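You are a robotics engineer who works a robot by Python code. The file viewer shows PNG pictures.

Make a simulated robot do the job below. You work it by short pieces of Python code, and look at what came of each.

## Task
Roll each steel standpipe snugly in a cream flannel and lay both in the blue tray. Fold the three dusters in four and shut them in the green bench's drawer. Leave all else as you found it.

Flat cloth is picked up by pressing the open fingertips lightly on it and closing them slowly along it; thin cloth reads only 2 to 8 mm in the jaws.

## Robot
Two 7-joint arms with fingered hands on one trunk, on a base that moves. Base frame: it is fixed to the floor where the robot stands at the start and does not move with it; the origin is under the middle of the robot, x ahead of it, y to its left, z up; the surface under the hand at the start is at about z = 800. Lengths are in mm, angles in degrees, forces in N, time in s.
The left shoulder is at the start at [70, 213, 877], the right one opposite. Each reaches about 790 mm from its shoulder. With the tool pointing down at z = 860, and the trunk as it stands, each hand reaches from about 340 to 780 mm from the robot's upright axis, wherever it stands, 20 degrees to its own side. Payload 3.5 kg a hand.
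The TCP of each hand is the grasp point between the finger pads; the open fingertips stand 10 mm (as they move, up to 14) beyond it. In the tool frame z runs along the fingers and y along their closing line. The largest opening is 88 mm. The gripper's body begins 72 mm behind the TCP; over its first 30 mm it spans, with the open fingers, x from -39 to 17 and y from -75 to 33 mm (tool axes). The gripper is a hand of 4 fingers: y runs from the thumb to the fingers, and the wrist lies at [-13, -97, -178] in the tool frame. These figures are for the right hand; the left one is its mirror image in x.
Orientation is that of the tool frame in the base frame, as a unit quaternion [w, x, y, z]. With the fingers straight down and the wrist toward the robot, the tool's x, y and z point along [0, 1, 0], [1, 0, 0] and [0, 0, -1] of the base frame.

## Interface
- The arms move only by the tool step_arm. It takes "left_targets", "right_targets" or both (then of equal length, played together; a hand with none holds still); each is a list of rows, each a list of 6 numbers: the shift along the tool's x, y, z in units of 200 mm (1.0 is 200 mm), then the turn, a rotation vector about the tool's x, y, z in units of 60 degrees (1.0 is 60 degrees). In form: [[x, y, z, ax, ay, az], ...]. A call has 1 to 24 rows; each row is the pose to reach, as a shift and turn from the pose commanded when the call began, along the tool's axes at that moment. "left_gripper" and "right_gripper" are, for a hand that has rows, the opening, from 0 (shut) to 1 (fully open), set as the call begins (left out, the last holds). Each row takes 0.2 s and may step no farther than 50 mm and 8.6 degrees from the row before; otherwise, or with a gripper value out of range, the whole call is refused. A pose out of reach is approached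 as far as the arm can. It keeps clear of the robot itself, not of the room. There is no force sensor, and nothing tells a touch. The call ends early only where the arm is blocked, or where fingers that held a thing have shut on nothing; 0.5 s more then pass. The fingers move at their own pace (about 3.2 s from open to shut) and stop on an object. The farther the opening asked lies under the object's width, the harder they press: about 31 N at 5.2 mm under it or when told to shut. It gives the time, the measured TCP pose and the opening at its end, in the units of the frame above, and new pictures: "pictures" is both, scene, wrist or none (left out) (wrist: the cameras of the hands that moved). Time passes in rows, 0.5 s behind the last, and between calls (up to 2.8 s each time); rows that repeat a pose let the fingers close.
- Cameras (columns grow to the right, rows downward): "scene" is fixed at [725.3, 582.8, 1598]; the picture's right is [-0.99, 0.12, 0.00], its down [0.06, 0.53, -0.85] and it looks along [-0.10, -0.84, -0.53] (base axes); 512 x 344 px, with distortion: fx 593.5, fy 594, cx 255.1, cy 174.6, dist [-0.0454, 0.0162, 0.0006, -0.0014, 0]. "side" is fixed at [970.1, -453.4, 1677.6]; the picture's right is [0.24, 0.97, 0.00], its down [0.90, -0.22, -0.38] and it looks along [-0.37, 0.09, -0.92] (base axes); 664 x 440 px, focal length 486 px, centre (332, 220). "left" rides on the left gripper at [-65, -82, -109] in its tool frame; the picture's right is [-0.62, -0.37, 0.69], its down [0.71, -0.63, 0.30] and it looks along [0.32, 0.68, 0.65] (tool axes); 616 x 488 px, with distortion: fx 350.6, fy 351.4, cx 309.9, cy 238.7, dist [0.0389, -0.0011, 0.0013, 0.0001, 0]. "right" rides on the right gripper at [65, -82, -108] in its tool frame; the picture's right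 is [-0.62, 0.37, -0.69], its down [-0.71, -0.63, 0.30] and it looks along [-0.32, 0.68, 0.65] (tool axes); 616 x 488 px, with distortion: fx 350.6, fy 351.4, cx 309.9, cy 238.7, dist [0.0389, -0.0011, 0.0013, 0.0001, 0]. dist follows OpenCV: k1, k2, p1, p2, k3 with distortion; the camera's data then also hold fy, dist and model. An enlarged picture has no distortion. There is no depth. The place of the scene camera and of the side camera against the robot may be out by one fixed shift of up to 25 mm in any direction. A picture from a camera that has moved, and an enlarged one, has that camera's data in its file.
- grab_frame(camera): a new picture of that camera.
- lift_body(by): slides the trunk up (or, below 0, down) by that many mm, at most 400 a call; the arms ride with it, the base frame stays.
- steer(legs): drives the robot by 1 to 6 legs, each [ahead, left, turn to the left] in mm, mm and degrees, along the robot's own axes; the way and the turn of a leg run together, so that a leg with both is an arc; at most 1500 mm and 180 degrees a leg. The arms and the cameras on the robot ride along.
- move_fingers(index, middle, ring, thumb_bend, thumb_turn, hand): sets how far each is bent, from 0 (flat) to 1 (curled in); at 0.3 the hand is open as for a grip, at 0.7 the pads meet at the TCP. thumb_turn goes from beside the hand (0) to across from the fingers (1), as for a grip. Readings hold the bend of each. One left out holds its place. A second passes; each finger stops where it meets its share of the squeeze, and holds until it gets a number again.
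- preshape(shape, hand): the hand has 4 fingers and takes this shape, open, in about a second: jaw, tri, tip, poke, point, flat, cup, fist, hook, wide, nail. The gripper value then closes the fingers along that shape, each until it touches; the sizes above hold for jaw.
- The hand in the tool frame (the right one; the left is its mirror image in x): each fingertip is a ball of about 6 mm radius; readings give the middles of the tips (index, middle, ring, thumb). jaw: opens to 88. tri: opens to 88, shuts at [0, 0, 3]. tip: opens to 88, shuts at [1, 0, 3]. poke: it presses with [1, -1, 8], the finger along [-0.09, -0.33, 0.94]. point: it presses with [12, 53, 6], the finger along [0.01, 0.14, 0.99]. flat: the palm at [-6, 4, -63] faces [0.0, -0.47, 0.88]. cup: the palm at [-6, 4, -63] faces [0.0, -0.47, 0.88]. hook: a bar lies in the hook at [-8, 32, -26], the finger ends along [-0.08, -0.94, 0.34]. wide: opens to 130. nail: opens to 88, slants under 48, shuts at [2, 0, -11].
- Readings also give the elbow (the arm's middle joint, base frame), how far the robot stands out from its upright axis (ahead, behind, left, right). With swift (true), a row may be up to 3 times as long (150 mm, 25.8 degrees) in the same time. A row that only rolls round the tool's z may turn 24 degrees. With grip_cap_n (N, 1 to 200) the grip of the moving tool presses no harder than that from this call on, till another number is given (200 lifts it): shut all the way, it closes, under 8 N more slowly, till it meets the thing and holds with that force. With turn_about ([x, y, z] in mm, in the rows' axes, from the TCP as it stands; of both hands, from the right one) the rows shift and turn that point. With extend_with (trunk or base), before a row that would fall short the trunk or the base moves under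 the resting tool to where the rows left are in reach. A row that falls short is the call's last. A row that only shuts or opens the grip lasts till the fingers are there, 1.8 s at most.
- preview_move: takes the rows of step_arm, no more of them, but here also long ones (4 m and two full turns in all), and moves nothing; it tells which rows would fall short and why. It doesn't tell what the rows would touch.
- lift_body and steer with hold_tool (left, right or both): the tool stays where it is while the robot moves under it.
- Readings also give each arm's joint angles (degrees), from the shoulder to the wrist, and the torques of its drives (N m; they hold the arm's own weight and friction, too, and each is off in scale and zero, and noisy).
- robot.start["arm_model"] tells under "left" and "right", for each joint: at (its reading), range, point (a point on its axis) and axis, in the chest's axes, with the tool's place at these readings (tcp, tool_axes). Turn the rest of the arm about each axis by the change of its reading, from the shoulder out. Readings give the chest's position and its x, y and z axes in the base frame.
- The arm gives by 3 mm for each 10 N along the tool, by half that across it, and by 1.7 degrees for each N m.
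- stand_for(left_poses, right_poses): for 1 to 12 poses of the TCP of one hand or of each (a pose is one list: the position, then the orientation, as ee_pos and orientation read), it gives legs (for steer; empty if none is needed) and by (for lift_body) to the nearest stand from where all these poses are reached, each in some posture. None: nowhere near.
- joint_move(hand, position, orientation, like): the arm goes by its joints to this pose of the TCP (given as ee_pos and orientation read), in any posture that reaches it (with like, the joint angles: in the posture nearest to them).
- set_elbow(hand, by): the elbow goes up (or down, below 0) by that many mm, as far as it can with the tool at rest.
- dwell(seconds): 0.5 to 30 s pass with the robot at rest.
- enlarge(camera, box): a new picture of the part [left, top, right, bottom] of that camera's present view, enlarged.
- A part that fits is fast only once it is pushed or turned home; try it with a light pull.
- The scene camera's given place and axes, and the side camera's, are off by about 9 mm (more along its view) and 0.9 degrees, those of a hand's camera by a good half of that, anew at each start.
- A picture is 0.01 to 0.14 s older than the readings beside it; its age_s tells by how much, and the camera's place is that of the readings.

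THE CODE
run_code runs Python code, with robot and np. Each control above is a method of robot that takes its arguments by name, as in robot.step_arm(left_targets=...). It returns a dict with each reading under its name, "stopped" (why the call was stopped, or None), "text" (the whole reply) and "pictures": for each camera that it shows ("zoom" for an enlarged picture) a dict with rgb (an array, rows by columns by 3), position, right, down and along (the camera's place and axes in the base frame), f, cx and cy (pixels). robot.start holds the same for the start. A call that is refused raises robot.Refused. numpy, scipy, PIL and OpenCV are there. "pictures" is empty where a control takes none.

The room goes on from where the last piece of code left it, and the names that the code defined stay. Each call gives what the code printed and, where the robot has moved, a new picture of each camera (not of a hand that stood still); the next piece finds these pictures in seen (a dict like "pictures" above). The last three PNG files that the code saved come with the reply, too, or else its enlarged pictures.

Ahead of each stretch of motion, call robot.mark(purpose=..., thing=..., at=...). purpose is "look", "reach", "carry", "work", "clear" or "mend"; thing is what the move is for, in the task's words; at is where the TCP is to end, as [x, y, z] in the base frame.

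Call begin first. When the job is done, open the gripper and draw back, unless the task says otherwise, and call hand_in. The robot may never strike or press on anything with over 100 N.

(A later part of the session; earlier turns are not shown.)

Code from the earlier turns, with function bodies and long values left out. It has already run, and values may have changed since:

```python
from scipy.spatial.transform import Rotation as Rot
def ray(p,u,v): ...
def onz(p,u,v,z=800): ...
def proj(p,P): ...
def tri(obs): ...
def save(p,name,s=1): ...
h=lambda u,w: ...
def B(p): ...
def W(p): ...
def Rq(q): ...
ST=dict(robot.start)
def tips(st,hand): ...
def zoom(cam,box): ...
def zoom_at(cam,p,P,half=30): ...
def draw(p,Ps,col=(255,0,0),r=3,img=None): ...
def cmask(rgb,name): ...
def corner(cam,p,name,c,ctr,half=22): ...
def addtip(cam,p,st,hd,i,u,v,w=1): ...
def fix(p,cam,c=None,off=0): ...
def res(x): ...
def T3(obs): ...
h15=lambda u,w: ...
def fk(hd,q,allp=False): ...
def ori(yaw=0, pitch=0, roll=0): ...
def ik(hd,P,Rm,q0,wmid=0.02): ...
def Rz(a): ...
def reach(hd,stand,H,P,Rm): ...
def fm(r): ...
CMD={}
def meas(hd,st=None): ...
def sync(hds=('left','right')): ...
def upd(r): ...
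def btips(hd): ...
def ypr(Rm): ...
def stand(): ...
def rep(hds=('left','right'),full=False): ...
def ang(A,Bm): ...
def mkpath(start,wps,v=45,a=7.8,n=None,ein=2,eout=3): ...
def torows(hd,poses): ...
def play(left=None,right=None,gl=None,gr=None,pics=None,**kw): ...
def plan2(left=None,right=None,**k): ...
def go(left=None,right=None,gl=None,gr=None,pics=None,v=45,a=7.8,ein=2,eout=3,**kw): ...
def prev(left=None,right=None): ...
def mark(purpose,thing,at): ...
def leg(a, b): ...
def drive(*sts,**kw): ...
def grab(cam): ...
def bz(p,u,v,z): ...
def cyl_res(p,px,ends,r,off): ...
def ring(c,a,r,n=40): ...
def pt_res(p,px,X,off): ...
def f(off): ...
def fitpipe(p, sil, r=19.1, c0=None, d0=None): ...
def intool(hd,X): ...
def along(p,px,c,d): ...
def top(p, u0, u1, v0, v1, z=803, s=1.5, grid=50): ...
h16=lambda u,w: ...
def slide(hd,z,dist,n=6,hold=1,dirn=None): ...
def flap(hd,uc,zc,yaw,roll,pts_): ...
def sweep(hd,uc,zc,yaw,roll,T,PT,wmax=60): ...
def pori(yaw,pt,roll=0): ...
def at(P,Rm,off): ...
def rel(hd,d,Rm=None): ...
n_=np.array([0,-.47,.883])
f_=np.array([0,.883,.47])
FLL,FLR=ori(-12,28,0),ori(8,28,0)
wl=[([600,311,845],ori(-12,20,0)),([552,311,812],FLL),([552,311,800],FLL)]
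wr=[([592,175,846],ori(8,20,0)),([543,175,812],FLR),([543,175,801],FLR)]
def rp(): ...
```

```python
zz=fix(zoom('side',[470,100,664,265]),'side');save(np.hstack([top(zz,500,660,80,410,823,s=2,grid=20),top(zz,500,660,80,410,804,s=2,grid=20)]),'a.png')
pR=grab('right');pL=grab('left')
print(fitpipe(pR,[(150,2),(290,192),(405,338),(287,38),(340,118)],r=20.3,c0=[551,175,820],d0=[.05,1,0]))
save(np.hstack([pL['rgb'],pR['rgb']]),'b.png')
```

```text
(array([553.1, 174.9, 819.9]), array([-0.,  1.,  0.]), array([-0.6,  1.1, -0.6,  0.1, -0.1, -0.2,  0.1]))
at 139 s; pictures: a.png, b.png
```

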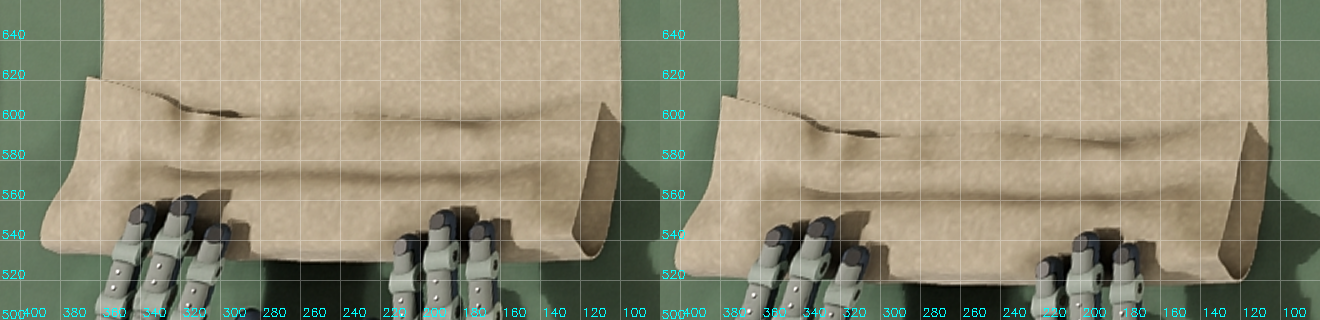

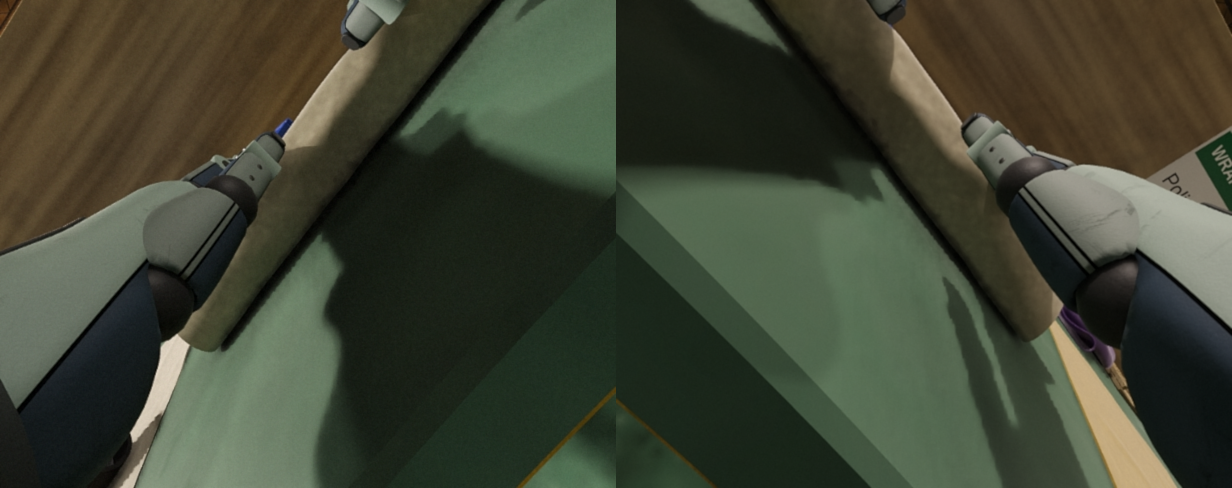

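```python
def jawpose(hd,c,thumb,fing,w,v):
    # thumb and middle fingertip centres given as (du,dz) from the axis c=(u,z); pitch from their chord, placed by the fingertip
    sg=1 if hd=='right' else -1
    pt=np.degrees(np.arctan2(fing[1]-thumb[1]+1.3,fing[0]-thumb[0]))
    Rm=pori(3*sg-0.5,pt,7*sg); off=np.array([-9*sg,w/2+6,3.])
    P=np.array([c[0]+fing[0],0,c[1]+fing[1]])-Rm@off; P[1]=v
    return P,Rm
cR,cL=(553,820.3),(554,819.8)
tR=jawpose('right',cR,(-31.6,8.3),(48,-11.5),70,167)
print(tR[0],ypr(tR[1]))
mark('reach','cream flannel',tR[0])
go(right=[([497,172,815],ori(8,24,0)),([540,167,868],ori(4,0,5))],v=30,ein=1,eout=2)
upd(robot.preshape(shape='jaw',hand='right'))
go(right=[(tR[0]+[0,0,25],tR[1]),tR],gr=70,v=12,a=5,ein=1,eout=2)
rep(('right',),True);print(btips('right'))
save(zoom('side',[470,90,664,230]),'a.png',1.6)
```

```text
[561.7 167.  822.1] [  2.6 -13.1   7.6]
t 144.0 stand [ 87.3 260.2  -0.3] H 1198.2
  right [562.  166.3 823.2] ypr [  2.6 -13.    7.9] err [ 0.3 -0.7  1.1] w 68.8 q [92, 28, 60, 103, 46, 25, -20]
    tips [[5.2, 40.3, 2.4], [-9.1, 41.0, 3.4], [-23.2, 41.9, -0.7], [0.0, -42.1, 2.3]] z [812.5 809.5 811.3 830.5] bend [0.39, 0.38, 0.38, 0.39, 0.99] tq [12.2, 0.03, 5.01, -0.17, -0.5, 0.39, 0.0]
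[[600.6 173.5 812.5]
 [601.2 159.5 809.5]
 [603.2 145.  811.3]
 [520.5 164.7 830.5]]
at 144 s; pictures: scene, right, left, side, a.png
```

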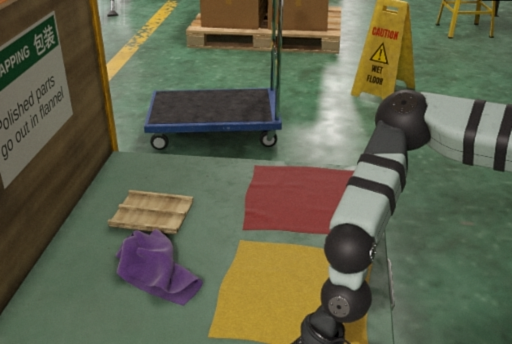

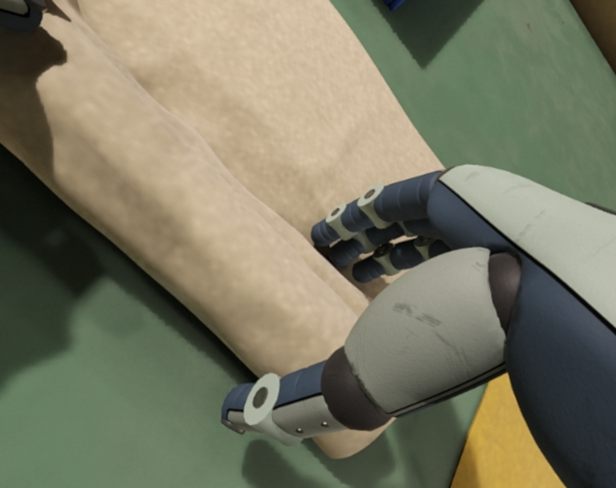

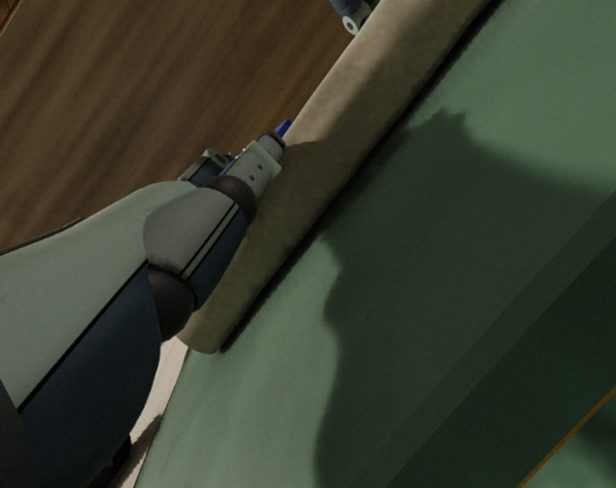

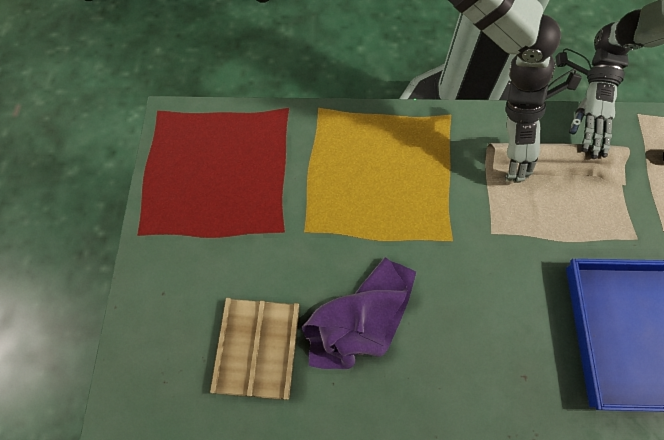

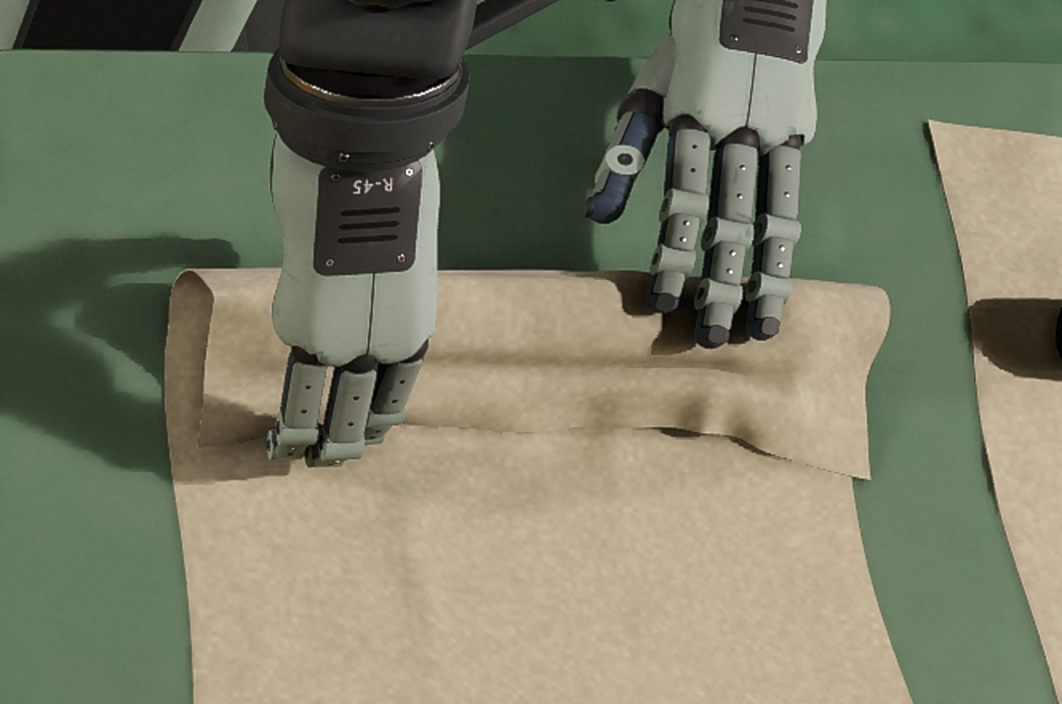

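```python
def tuckrows(hd,c,v,w0=70,w1=41,n=6,f0=(48,-11.5),t0=(-31.6,8.3),f1=(24.5,-12),t1=(-24.6,8.9)):
    out=[]
    for i in range(1,n+1):
        k=i/n;L_=lambda a,b:np.array(a)*(1-k)+np.array(b)*k
        out.append(jawpose(hd,c,L_(t0,t1),L_(f0,f1),w0+(w1-w0)*k,v))
    return out
cR,cL=(553,819.8),(552,819.3)
rows=tuckrows('right',cR,167)
mark('work','cream flannel',rows[-1][0])
play(right=rows,gr=41,grip_cap_n=8)
rep(('right',),True);print(btips('right'))
tL=jawpose('left',cL,(-31.6,8.3),(50,-11.5),70,319)
mark('reach','cream flannel',tL[0])
go(left=[([502,318,815],ori(-10,24,0)),([540,326,868],ori(-5,0,-5))],v=30,ein=1,eout=2)
upd(robot.preshape(shape='jaw',hand='left'))
go(left=[(tL[0]+[0,0,25],tL[1]),tL],gl=70,v=12,a=5,ein=1,eout=2)
rep(('left',),True);print(btips('left'))
save(zoom('side',[470,90,664,230]),'a.png',1.6)
```

```text
t 145.6 stand [ 87.3 260.2  -0.3] H 1198.3
  right [554.2 166.9 822.7] ypr [  2.7 -21.8   8. ] err [ 0.1 -0.1  1.2] w 40.7 q [92, 26, 62, 97, 50, 13, -20]
    tips [[5.4, 26.9, 4.3], [-8.8, 25.8, 3.0], [-22.5, 25.8, -0.7], [0.4, -25.8, 3.2]] z [809.5 809.2 810.8 829.4] bend [0.51, 0.51, 0.52, 0.52, 1.0] tq [13.23, 0.0, 5.19, -0.07, -0.26, 0.14, 0.07]
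[[577.5 173.9 809.5]
 [576.9 159.6 809.2]
 [578.2 145.6 810.8]
 [529.  166.6 829.4]]
t 150.3 stand [ 87.3 260.2  -0.3] H 1199.7
  left [563.1 318.7 821.5] ypr [ -3.7 -12.9  -8.3] err [ 0.6 -0.3  0.6] w 74.1 q [71, 30, 91, 99, 63, 36, -31]
    tips [[-5.0, 41.8, 3.9], [8.3, 41.5, 3.2], [23.0, 42.2, 0.3], [0.0, -41.8, 2.9]] z [809.1 808.  808.5 828. ] bend [0.36, 0.38, 0.38, 0.37, 0.98] tq [13.44, 1.09, 7.07, 1.86, -0.57, 0.31, 0.05]
[[602.7 310.6 809.1]
 [603.  323.9 808. ]
 [604.8 338.8 808.5]
 [521.7 321.  828. ]]
at 150 s; pictures: scene, right, left, side, a.png
```

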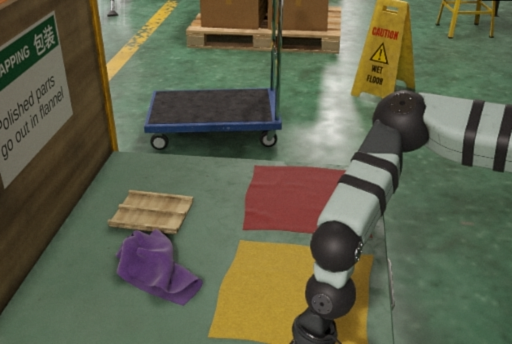

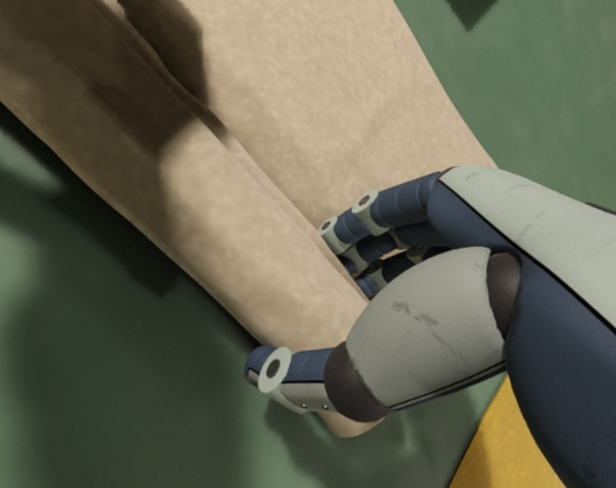

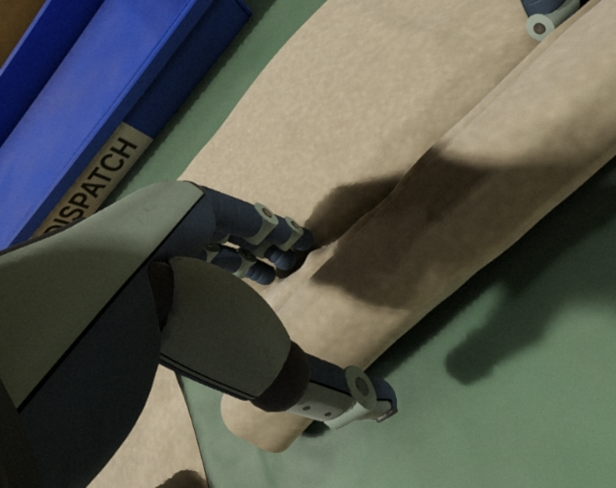

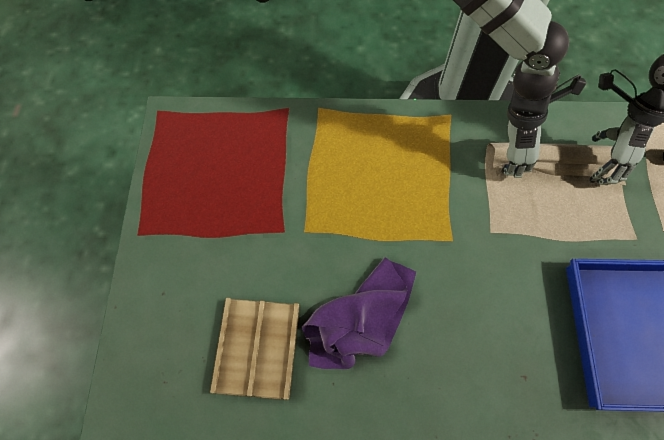

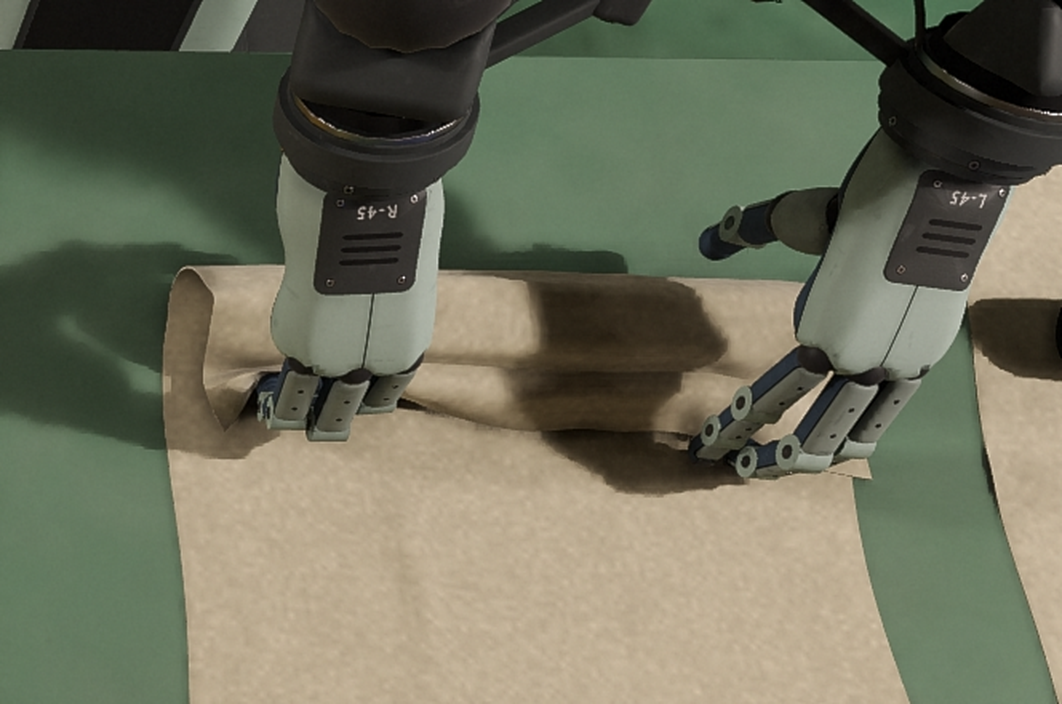

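```python
rows=tuckrows('left',(553,819.6),319,f0=(50,-11.5))
mark('work','cream flannel',rows[-1][0])
play(left=rows,gl=41,grip_cap_n=8)
rep(full=True);print(btips('left'))
save(zoom('side',[478,125,568,195]),'a.png',1.6);save(zoom('side',[560,128,650,198]),'b.png',1.6)
```

```text
t 151.8 stand [ 87.3 260.2  -0.3] H 1199.7
  left [554.7 318.9 821.8] ypr [ -3.7 -22.1  -8.6] err [ 0.8 -0.1  0.4] w 40.9 q [73, 27, 92, 92, 69, 25, -30]
    tips [[-5.4, 27.2, 2.6], [8.6, 26.6, 3.2], [22.7, 26.9, -0.2], [0.5, -27.6, 3.5]] z [809.9 807.7 808.7 828.9] bend [0.51, 0.51, 0.51, 0.52, 1.0] tq [14.22, -0.34, 6.87, 1.22, -0.33, -0.07, 0.01]
  right [554.4 167.  822.5] ypr [  2.7 -21.7   8.1] err [ 0.4 -0.   1. ] w 41.0 q [92, 26, 61, 97, 50, 13, -20]
    tips [[5.4, 26.9, 4.3], [-8.8, 25.8, 3.0], [-23.5, 27.2, 0.6], [0.2, -27.6, 3.3]] z [809.3 809.  808.8 829.7] bend [0.51, 0.52, 0.51, 0.51, 1.0] tq [13.05, 0.43, 5.19, -0.1, -0.29, 0.2, 0.04]
[[578.9 311.6 809.9]
 [578.2 325.4 807.7]
 [579.9 339.8 808.7]
 [527.9 320.6 828.9]]
at 152 s; pictures: scene, left, side, a.png, b.png
```

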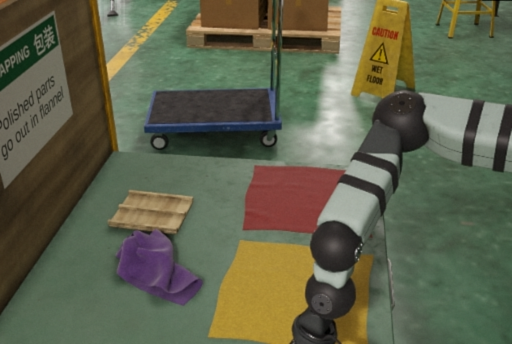

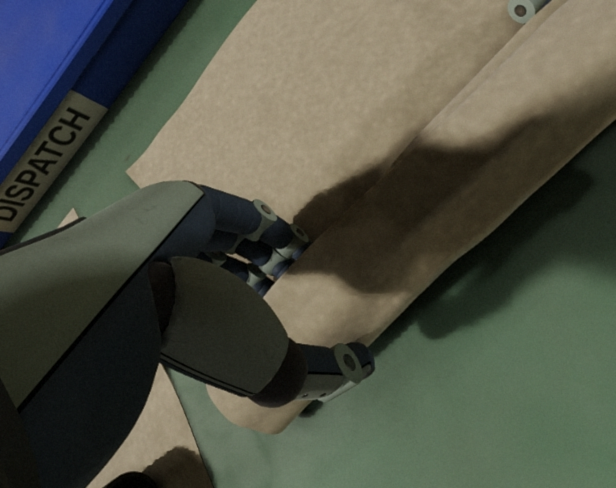

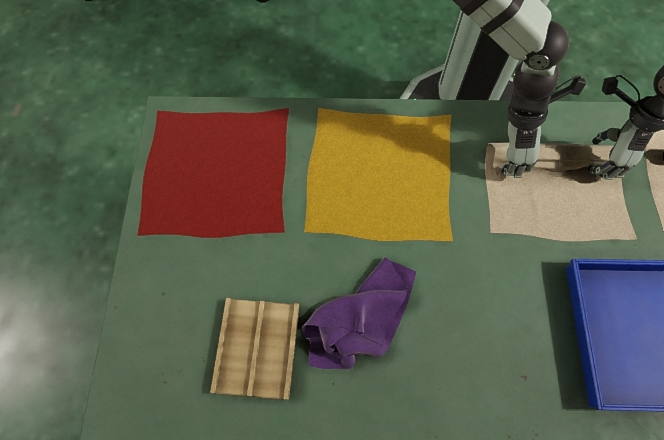

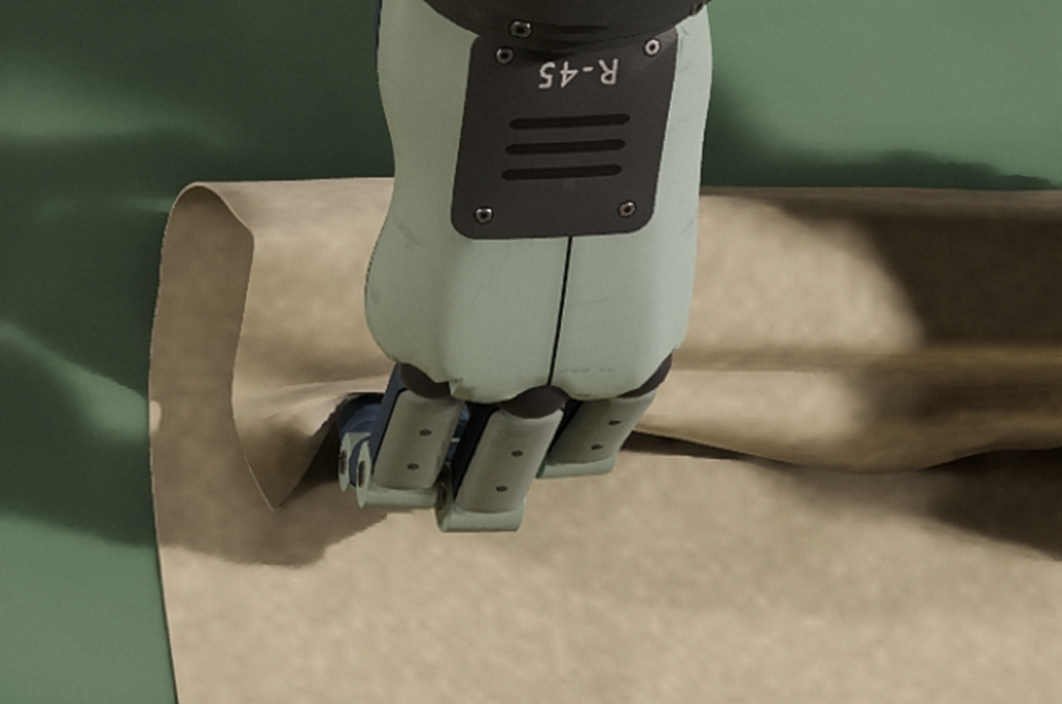

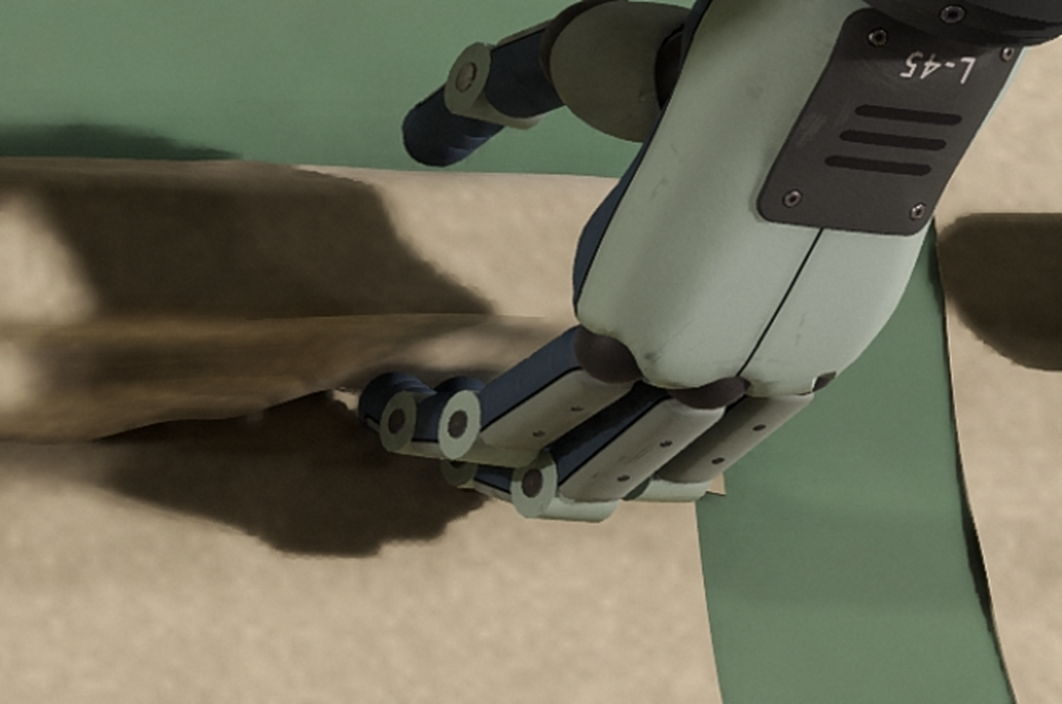

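```python
def thumbroll(hd,c,v,phis,phi0=110,w=41.5,rt=25.2,hf=-11.5):
    out=[];ch=w+12.5
    for ph in phis:
        t=np.array([-rt*np.sin(np.radians(ph)),-rt*np.cos(np.radians(ph))]);dz=hf-t[1]
        f=np.array([t[0]+np.sqrt(ch**2-dz**2),hf])
        out.append(jawpose(hd,(c[0]+20*np.radians(ph-phi0),c[1]),t,f,w+.5,v))
    return out
ph=np.linspace(113,165,12)
rl=thumbroll('left',(553.3,819.4),319,ph);rr=thumbroll('right',(553,819.6),167,ph)
print(rl[-1][0],ypr(rl[-1][1]));prev(left=rl,right=rr)
mark('work','steel standpipe',rr[-1][0])
play(left=rl,right=rr)
rep(full=True);print(btips('left'),btips('right'))
save(zoom('side',[478,125,568,195]),'a.png',1.6);save(zoom('side',[560,128,650,198]),'b.png',1.6)
```

```text
[588.1 319.  828.9] [ -4.6 -40.4 -10. ]
every row is in reach
left fingertips at the last pose, as now bent (base frame): [[666.0, 147.0, 811.0], [669.0, 160.0, 809.0], [674.0, 174.0, 809.0], [629.0, 165.0, 845.0]]
right fingertips at the last pose, as now bent (base frame): [[631.0, 12.0, 810.0], [626.0, -1.0, 809.0], [625.0, -15.0, 809.0], [589.0, 15.0, 845.0]]
t 155.3 stand [ 87.3 260.2  -0.3] H 1198.4
  left [588.8 318.7 829.7] ypr [ -4.6 -40.7 -10.3] err [ 0.7 -0.3  0.8] w 40.9 q [84, 10, 75, 56, 70, -12, -40]
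    tips [[-5.0, 26.2, 3.6], [8.6, 26.6, 3.2], [22.7, 26.9, -0.2], [0.4, -27.4, 1.4]] z [810.6 808.8 809.2 846.5] bend [0.52, 0.51, 0.51, 0.51, 1.0] tq [16.09, 0.34, 5.33, -0.61, -0.19, -0.11, 0.0]
  right [588.8 165.9 829.4] ypr [  3.4 -40.6   9.2] err [ 0.8 -1.1  0.4] w 41.0 q [91, 12, 59, 63, 58, -21, -32]
    tips [[5.2, 26.3, 3.9], [-8.8, 25.8, 3.0], [-23.5, 27.2, 0.6], [0.2, -27.6, 3.3]] z [810.  809.3 808.4 844.9] bend [0.51, 0.52, 0.51, 0.51, 1.0] tq [14.45, 0.61, 3.6, -1.57, -0.07, 0.01, -0.05]
[[606.5 311.7 810.6]
 [606.5 325.2 808.8]
 [608.4 339.5 809.2]
 [567.2 320.6 846.5]] [[606.4 172.7 810. ]
 [606.  158.7 809.3]
 [607.9 143.9 808.4]
 [565.7 165.2 844.9]]
at 155 s; pictures: scene, right, left, side, a.png, b.png
```

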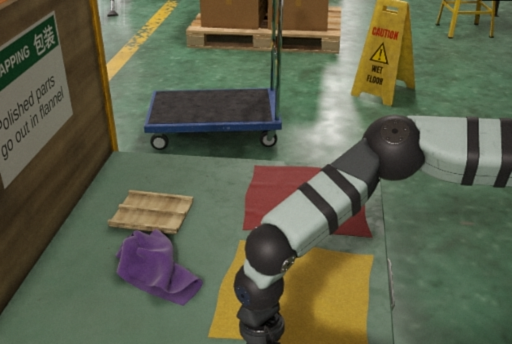

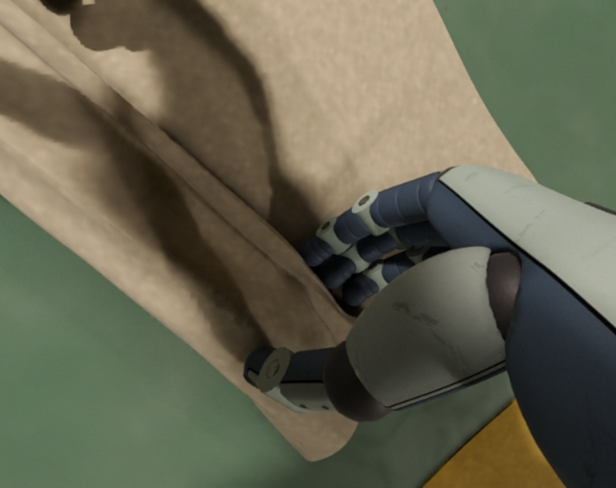

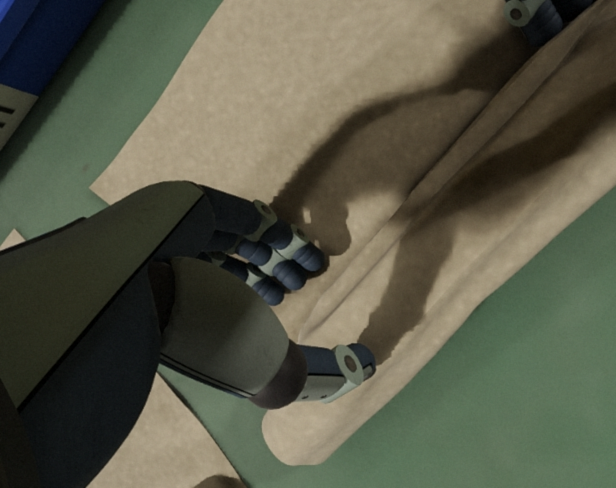

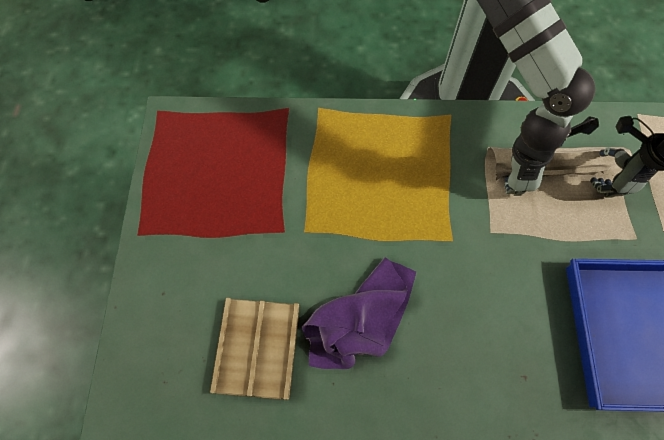

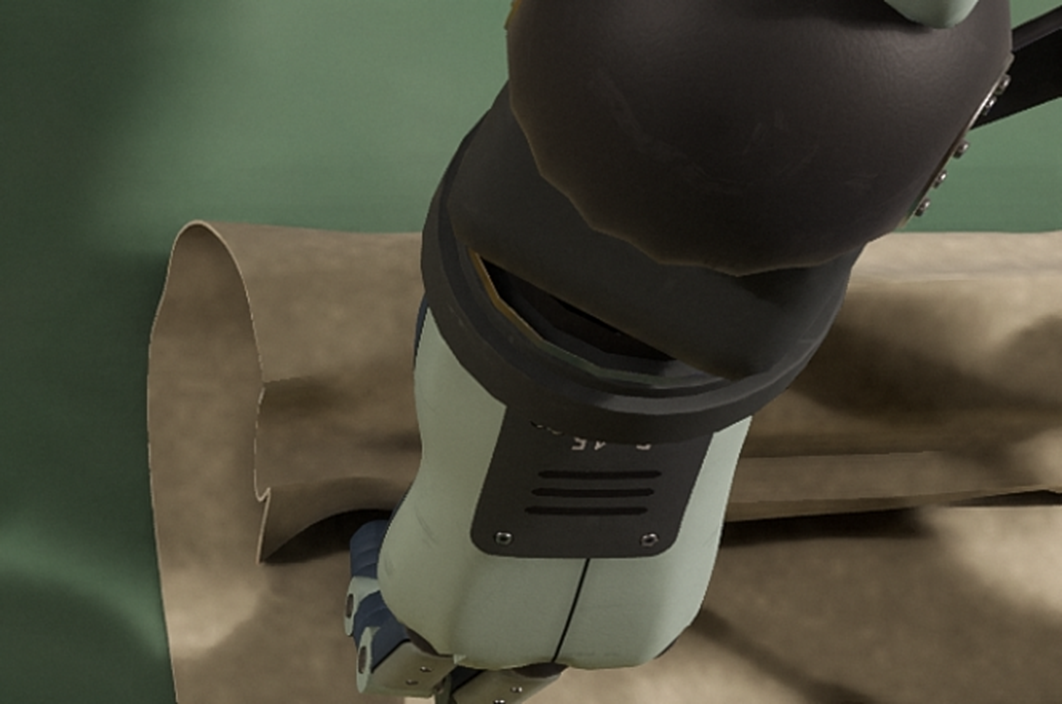

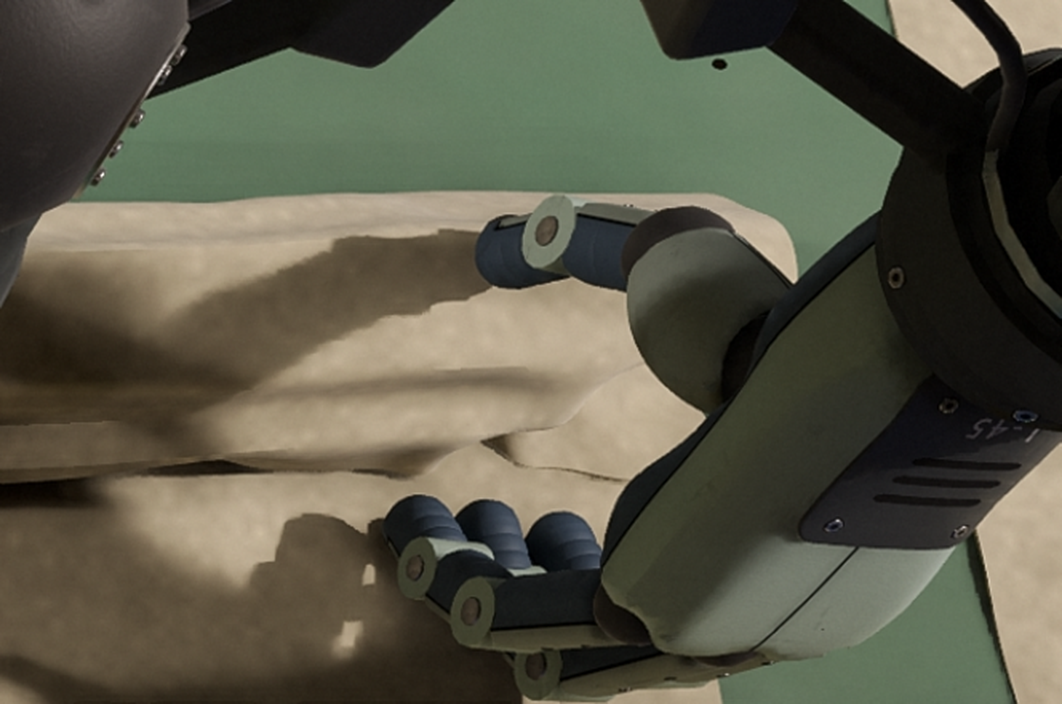

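```python
def grippose(hd,c,pt,v,dz=0):
    sg=1 if hd=='right' else -1
    Rm=pori(3*sg-0.5,pt,7*sg);P=np.array([c[0],0,c[1]+dz])-Rm@np.array([-4*sg,0,3.3]);P[1]=v
    return P,Rm
cR,cL=(563,820),(561,819.5)
mark('reach','steel standpipe',grippose('right',cR,12,167)[0])
go(left=[(grippose('left',(575,828),-25,319)),grippose('left',(565,822),-5,319),grippose('left',cL,12,319)],right=[(grippose('right',(576,828),-25,167)),grippose('right',(566,822),-5,167),grippose('right',cR,12,167)],gl=64,gr=64,v=8,a=6,ein=2,eout=1)
play(left=[CMD['left']],right=[CMD['right']],gl=0,gr=0,grip_cap_n=9)
rep(full=True);print(btips('left'),btips('right'))
save(zoom('side',[470,100,664,230]),'a.png',1.6)
```

```text
t 160.5 stand [ 87.3 260.2  -0.3] H 1198.6
  left [560.7 318.8 824.3] ypr [-3.6 11.6 -6.5] err [ 0.7 -0.2  1.2] w 33.8 q [81, 31, 61, 114, 25, 63, -39]
    tips [[-4.6, 18.4, 4.4], [8.9, 18.0, 3.1], [24.2, 17.0, 0.6], [-0.2, -29.7, 2.7]] z [824.2 823.9 824.4 815.7] bend [0.58, 0.59, 0.6, 0.53, 1.0] tq [11.46, 0.66, 4.59, 1.47, -0.51, 0.13, -0.01]
  right [562.2 166.9 824. ] ypr [ 2.6 11.8  6.6] err [ 0.2 -0.1  0.4] w 34.2 q [89, 30, 49, 115, 19, 61, -34]
    tips [[4.1, 20.7, 2.3], [-9.6, 19.6, 2.9], [-24.3, 20.2, 1.0], [-0.7, -29.0, 2.4]] z [826.5 824.1 824.4 815.7] bend [0.57, 0.58, 0.57, 0.55, 1.0] tq [11.64, 0.52, 4.72, 0.67, -0.56, 0.52, 0.1]
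[[579.1 312.5 824.2]
 [579.6 326.1 823.9]
 [579.5 341.6 824.4]
 [532.1 320.1 815.7]] [[582.6 172.1 826.5]
 [582.6 158.6 824.1]
 [583.8 143.8 824.4]
 [534.4 165.2 815.7]]
at 161 s; pictures: scene, right, left, side, a.png
```

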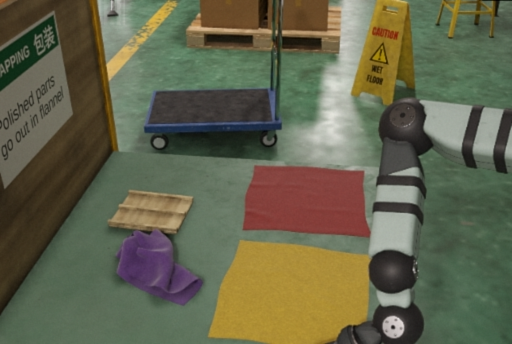

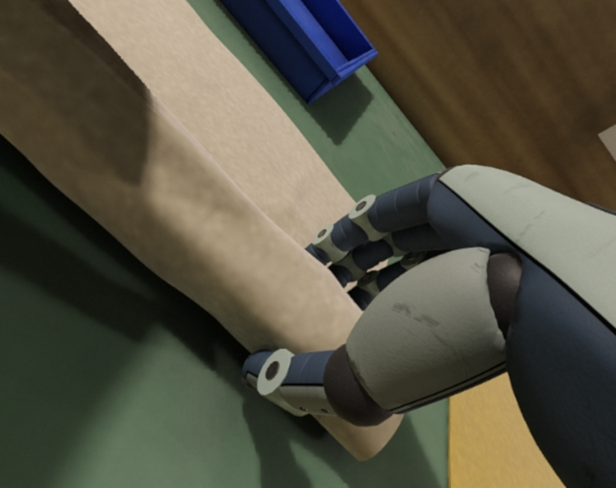

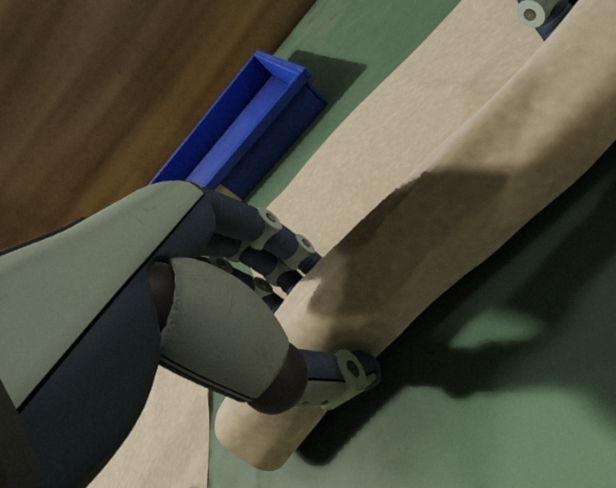

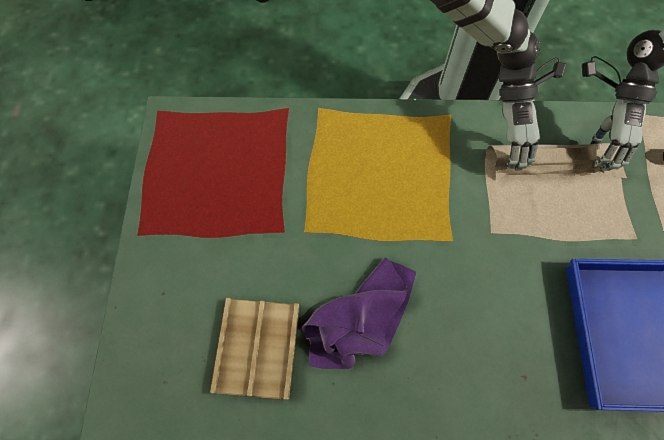

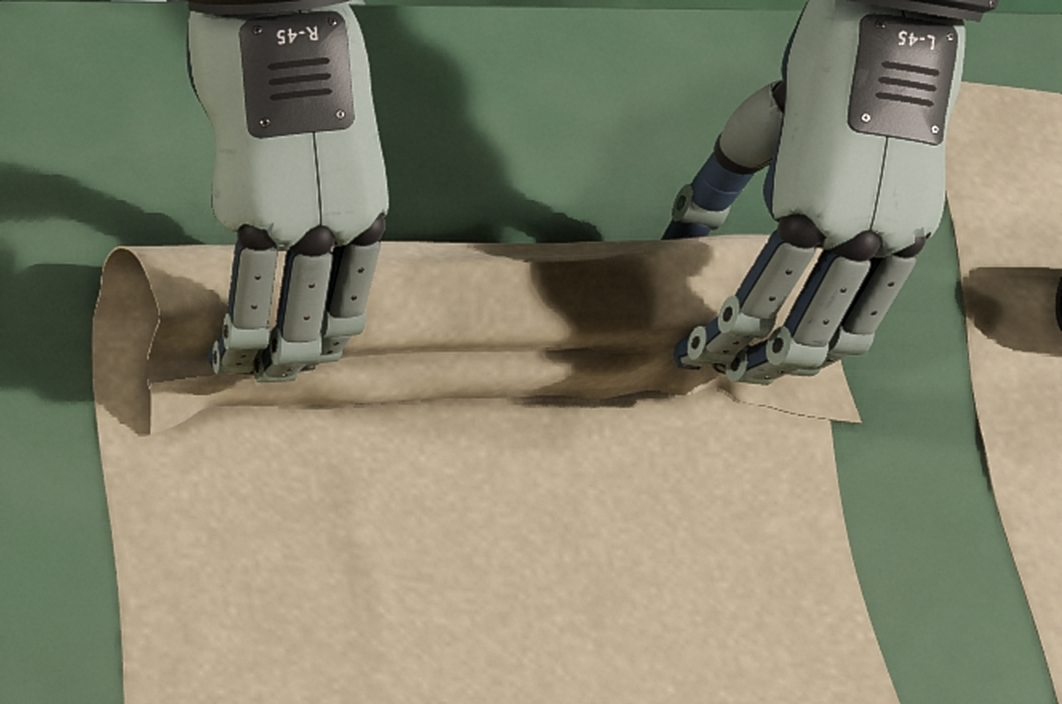

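```python
def turnrows(hd,deg,n,R=20.,dv=0,lift=0):
    T_=btips(hd);c=(T_[3]+T_[:2].mean(0))/2;p,Rm=CMD[hd];out=[]
    for i in range(1,n+1):
        k=i/n;Q=Rot.from_euler('y',deg*k,degrees=True).as_matrix()
        out.append((c+Q@(p-c)+[R*np.radians(deg*k),dv*k,lift*k],Q@Rm))
    return out
rl=turnrows('left',43,8,dv=1,lift=.7);rr=turnrows('right',43,8,dv=-1,lift=.7)
mark('work','steel standpipe',rr[-1][0])
play(left=rl,right=rr)
rep(full=True);print(btips('left'),btips('right'))
save(zoom('side',[470,110,664,240]),'a.png',1.6)
```

```text
t 162.6 stand [ 87.3 260.2  -0.3] H 1198.8
  left [576.9 319.8 821.1] ypr [ -4.3 -31.3  -9.4] err [ 0.8 -0.2  1. ] w 32.3 q [81, 20, 80, 76, 65, 5, -33]
    tips [[-4.6, 18.4, 4.4], [8.9, 18.0, 3.1], [23.1, 15.0, 1.2], [-0.7, -30.3, 3.2]] z [808.5 807.9 809.1 834.2] bend [0.58, 0.6, 0.61, 0.54, 0.99] tq [14.88, 1.28, 5.76, 0.36, -0.01, 0.06, 0.01]
  right [579.  165.2 821.7] ypr [  3.1 -30.9   8.9] err [ 0.7 -0.8  0.6] w 33.4 q [90, 20, 64, 80, 55, -3, -28]
    tips [[5.5, 19.8, 3.3], [-9.3, 20.2, 2.2], [-22.9, 20.2, 1.4], [0.2, -28.1, 2.6]] z [809.5 808.2 807.1 834. ] bend [0.57, 0.58, 0.57, 0.53, 1.0] tq [14.45, 1.56, 4.41, -0.92, 0.02, 0.38, 0.09]
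[[590.3 313.5 808.5]
 [590.5 327.  807.9]
 [588.8 341.5 809.1]
 [549.4 320.6 834.2]] [[594.4 172.  809.5]
 [595.  157.2 808.2]
 [595.  143.6 807.1]
 [553.6 164.4 834. ]]
at 163 s; pictures: scene, right, left, side, a.png
```

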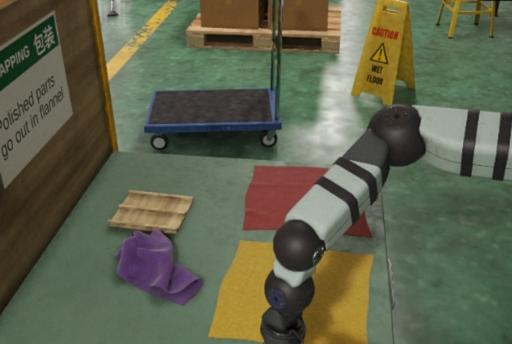

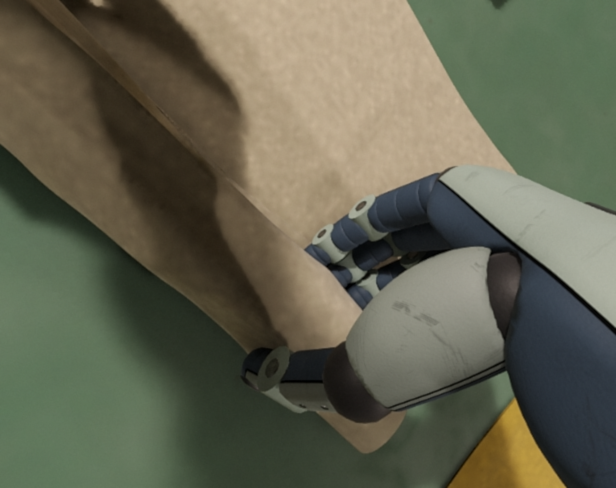

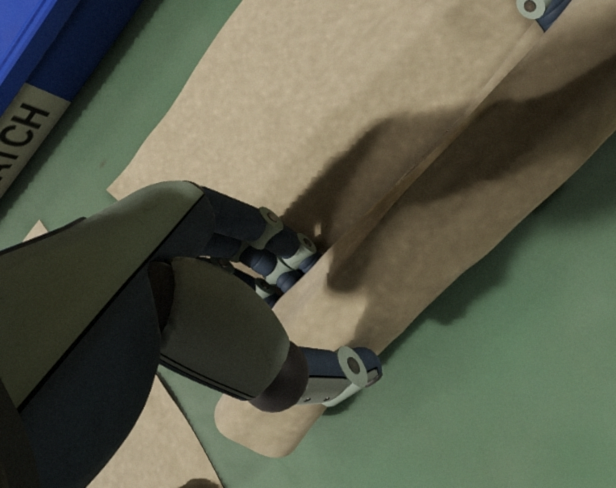

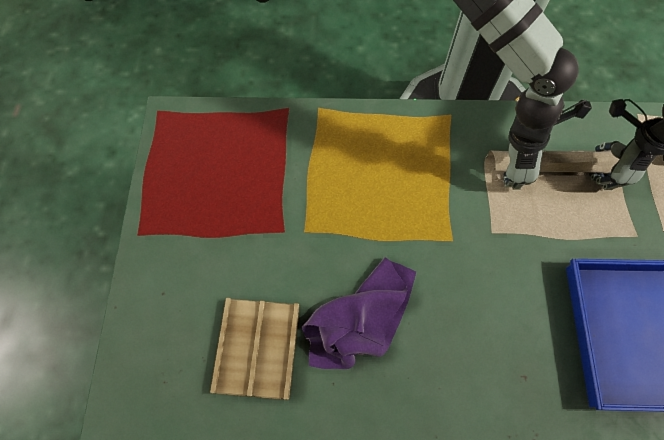

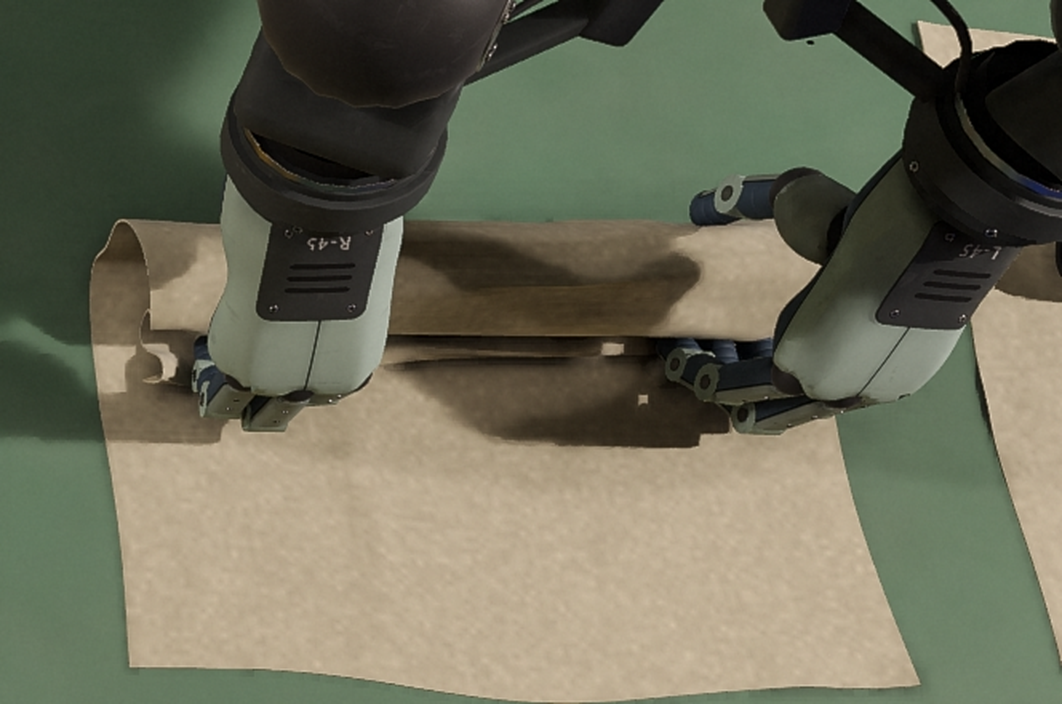

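```python
def thumbroll2(hd,c,v,phi0,phi1,n,r0,r1,w=41,hf=-11.5,R=20.):
    out=[];ch=w+12.5
    for i in range(1,n+1):
        k=i/n;ph=phi0+(phi1-phi0)*k;rt=r0+(r1-r0)*min(1,k*1.6)
        t=np.array([-rt*np.sin(np.radians(ph)),-rt*np.cos(np.radians(ph))]);dz=hf-t[1]
        f=np.array([t[0]+np.sqrt(ch**2-dz**2),hf])
        out.append(jawpose(hd,(c[0]+R*np.radians(ph-phi0),c[1]),t,f,w+.5,v))
    return out
rl=thumbroll2('left',(570.3,819.6),320,123,190,13,24.3,22.3);rr=thumbroll2('right',(574,819.8),166,123,188,13,24.3,22.3)
print(rl[0][0],CMD['left'][0],rr[0][0],CMD['right'][0])
mark('work','steel standpipe',rr[-1][0])
play(left=rl,right=rr,gl=41,gr=41)
rep(full=True);print(btips('left'),btips('right'))
save(zoom('side',[470,120,664,250]),'a.png',1.6)
```

```text
[577.7 320.  824.6] [576.1 320.  820.1] [581.4 166.  824.7] [578.3 166.  821.1]
t 166.3 stand [ 87.3 260.2  -0.3] H 1198.9
  left [619.8 319.7 829. ] ypr [ -4.3 -37.9  -9.7] err [-0.4 -0.3  1.1] w 41.0 q [84, 5, 73, 43, 68, -15, -47]
    tips [[-5.0, 25.6, 3.0], [8.9, 26.9, 3.9], [23.0, 27.3, 0.0], [0.2, -26.7, 2.3]] z [811.6 808.3 809.2 843.6] bend [0.52, 0.51, 0.51, 0.5, 1.0] tq [17.14, -0.38, 4.11, -1.29, -0.2, -0.23, -0.04]
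  right [623.3 165.3 829.2] ypr [  2.8 -37.9   8.8] err [ 0.7 -0.7  1.1] w 42.0 q [89, 7, 58, 50, 59, -24, -38]
    tips [[4.7, 27.5, 2.8], [-9.2, 26.2, 3.7], [-22.8, 27.3, 0.3], [0.3, -28.0, 1.6]] z [810.7 809.1 809.4 845.2] bend [0.51, 0.52, 0.51, 0.5, 1.0] tq [14.41, 0.1, 3.01, -2.4, -0.27, 0.22, -0.01]
[[638.2 312.9 811.6]
 [638.3 326.5 808.3]
 [640.6 340.9 809.2]
 [597.4 321.2 843.6]] [[643.4 171.4 810.7]
 [641.2 157.6 809.1]
 [643.6 143.8 809.4]
 [600.2 164.7 845.2]]
at 166 s; pictures: scene, right, left, side, a.png
```

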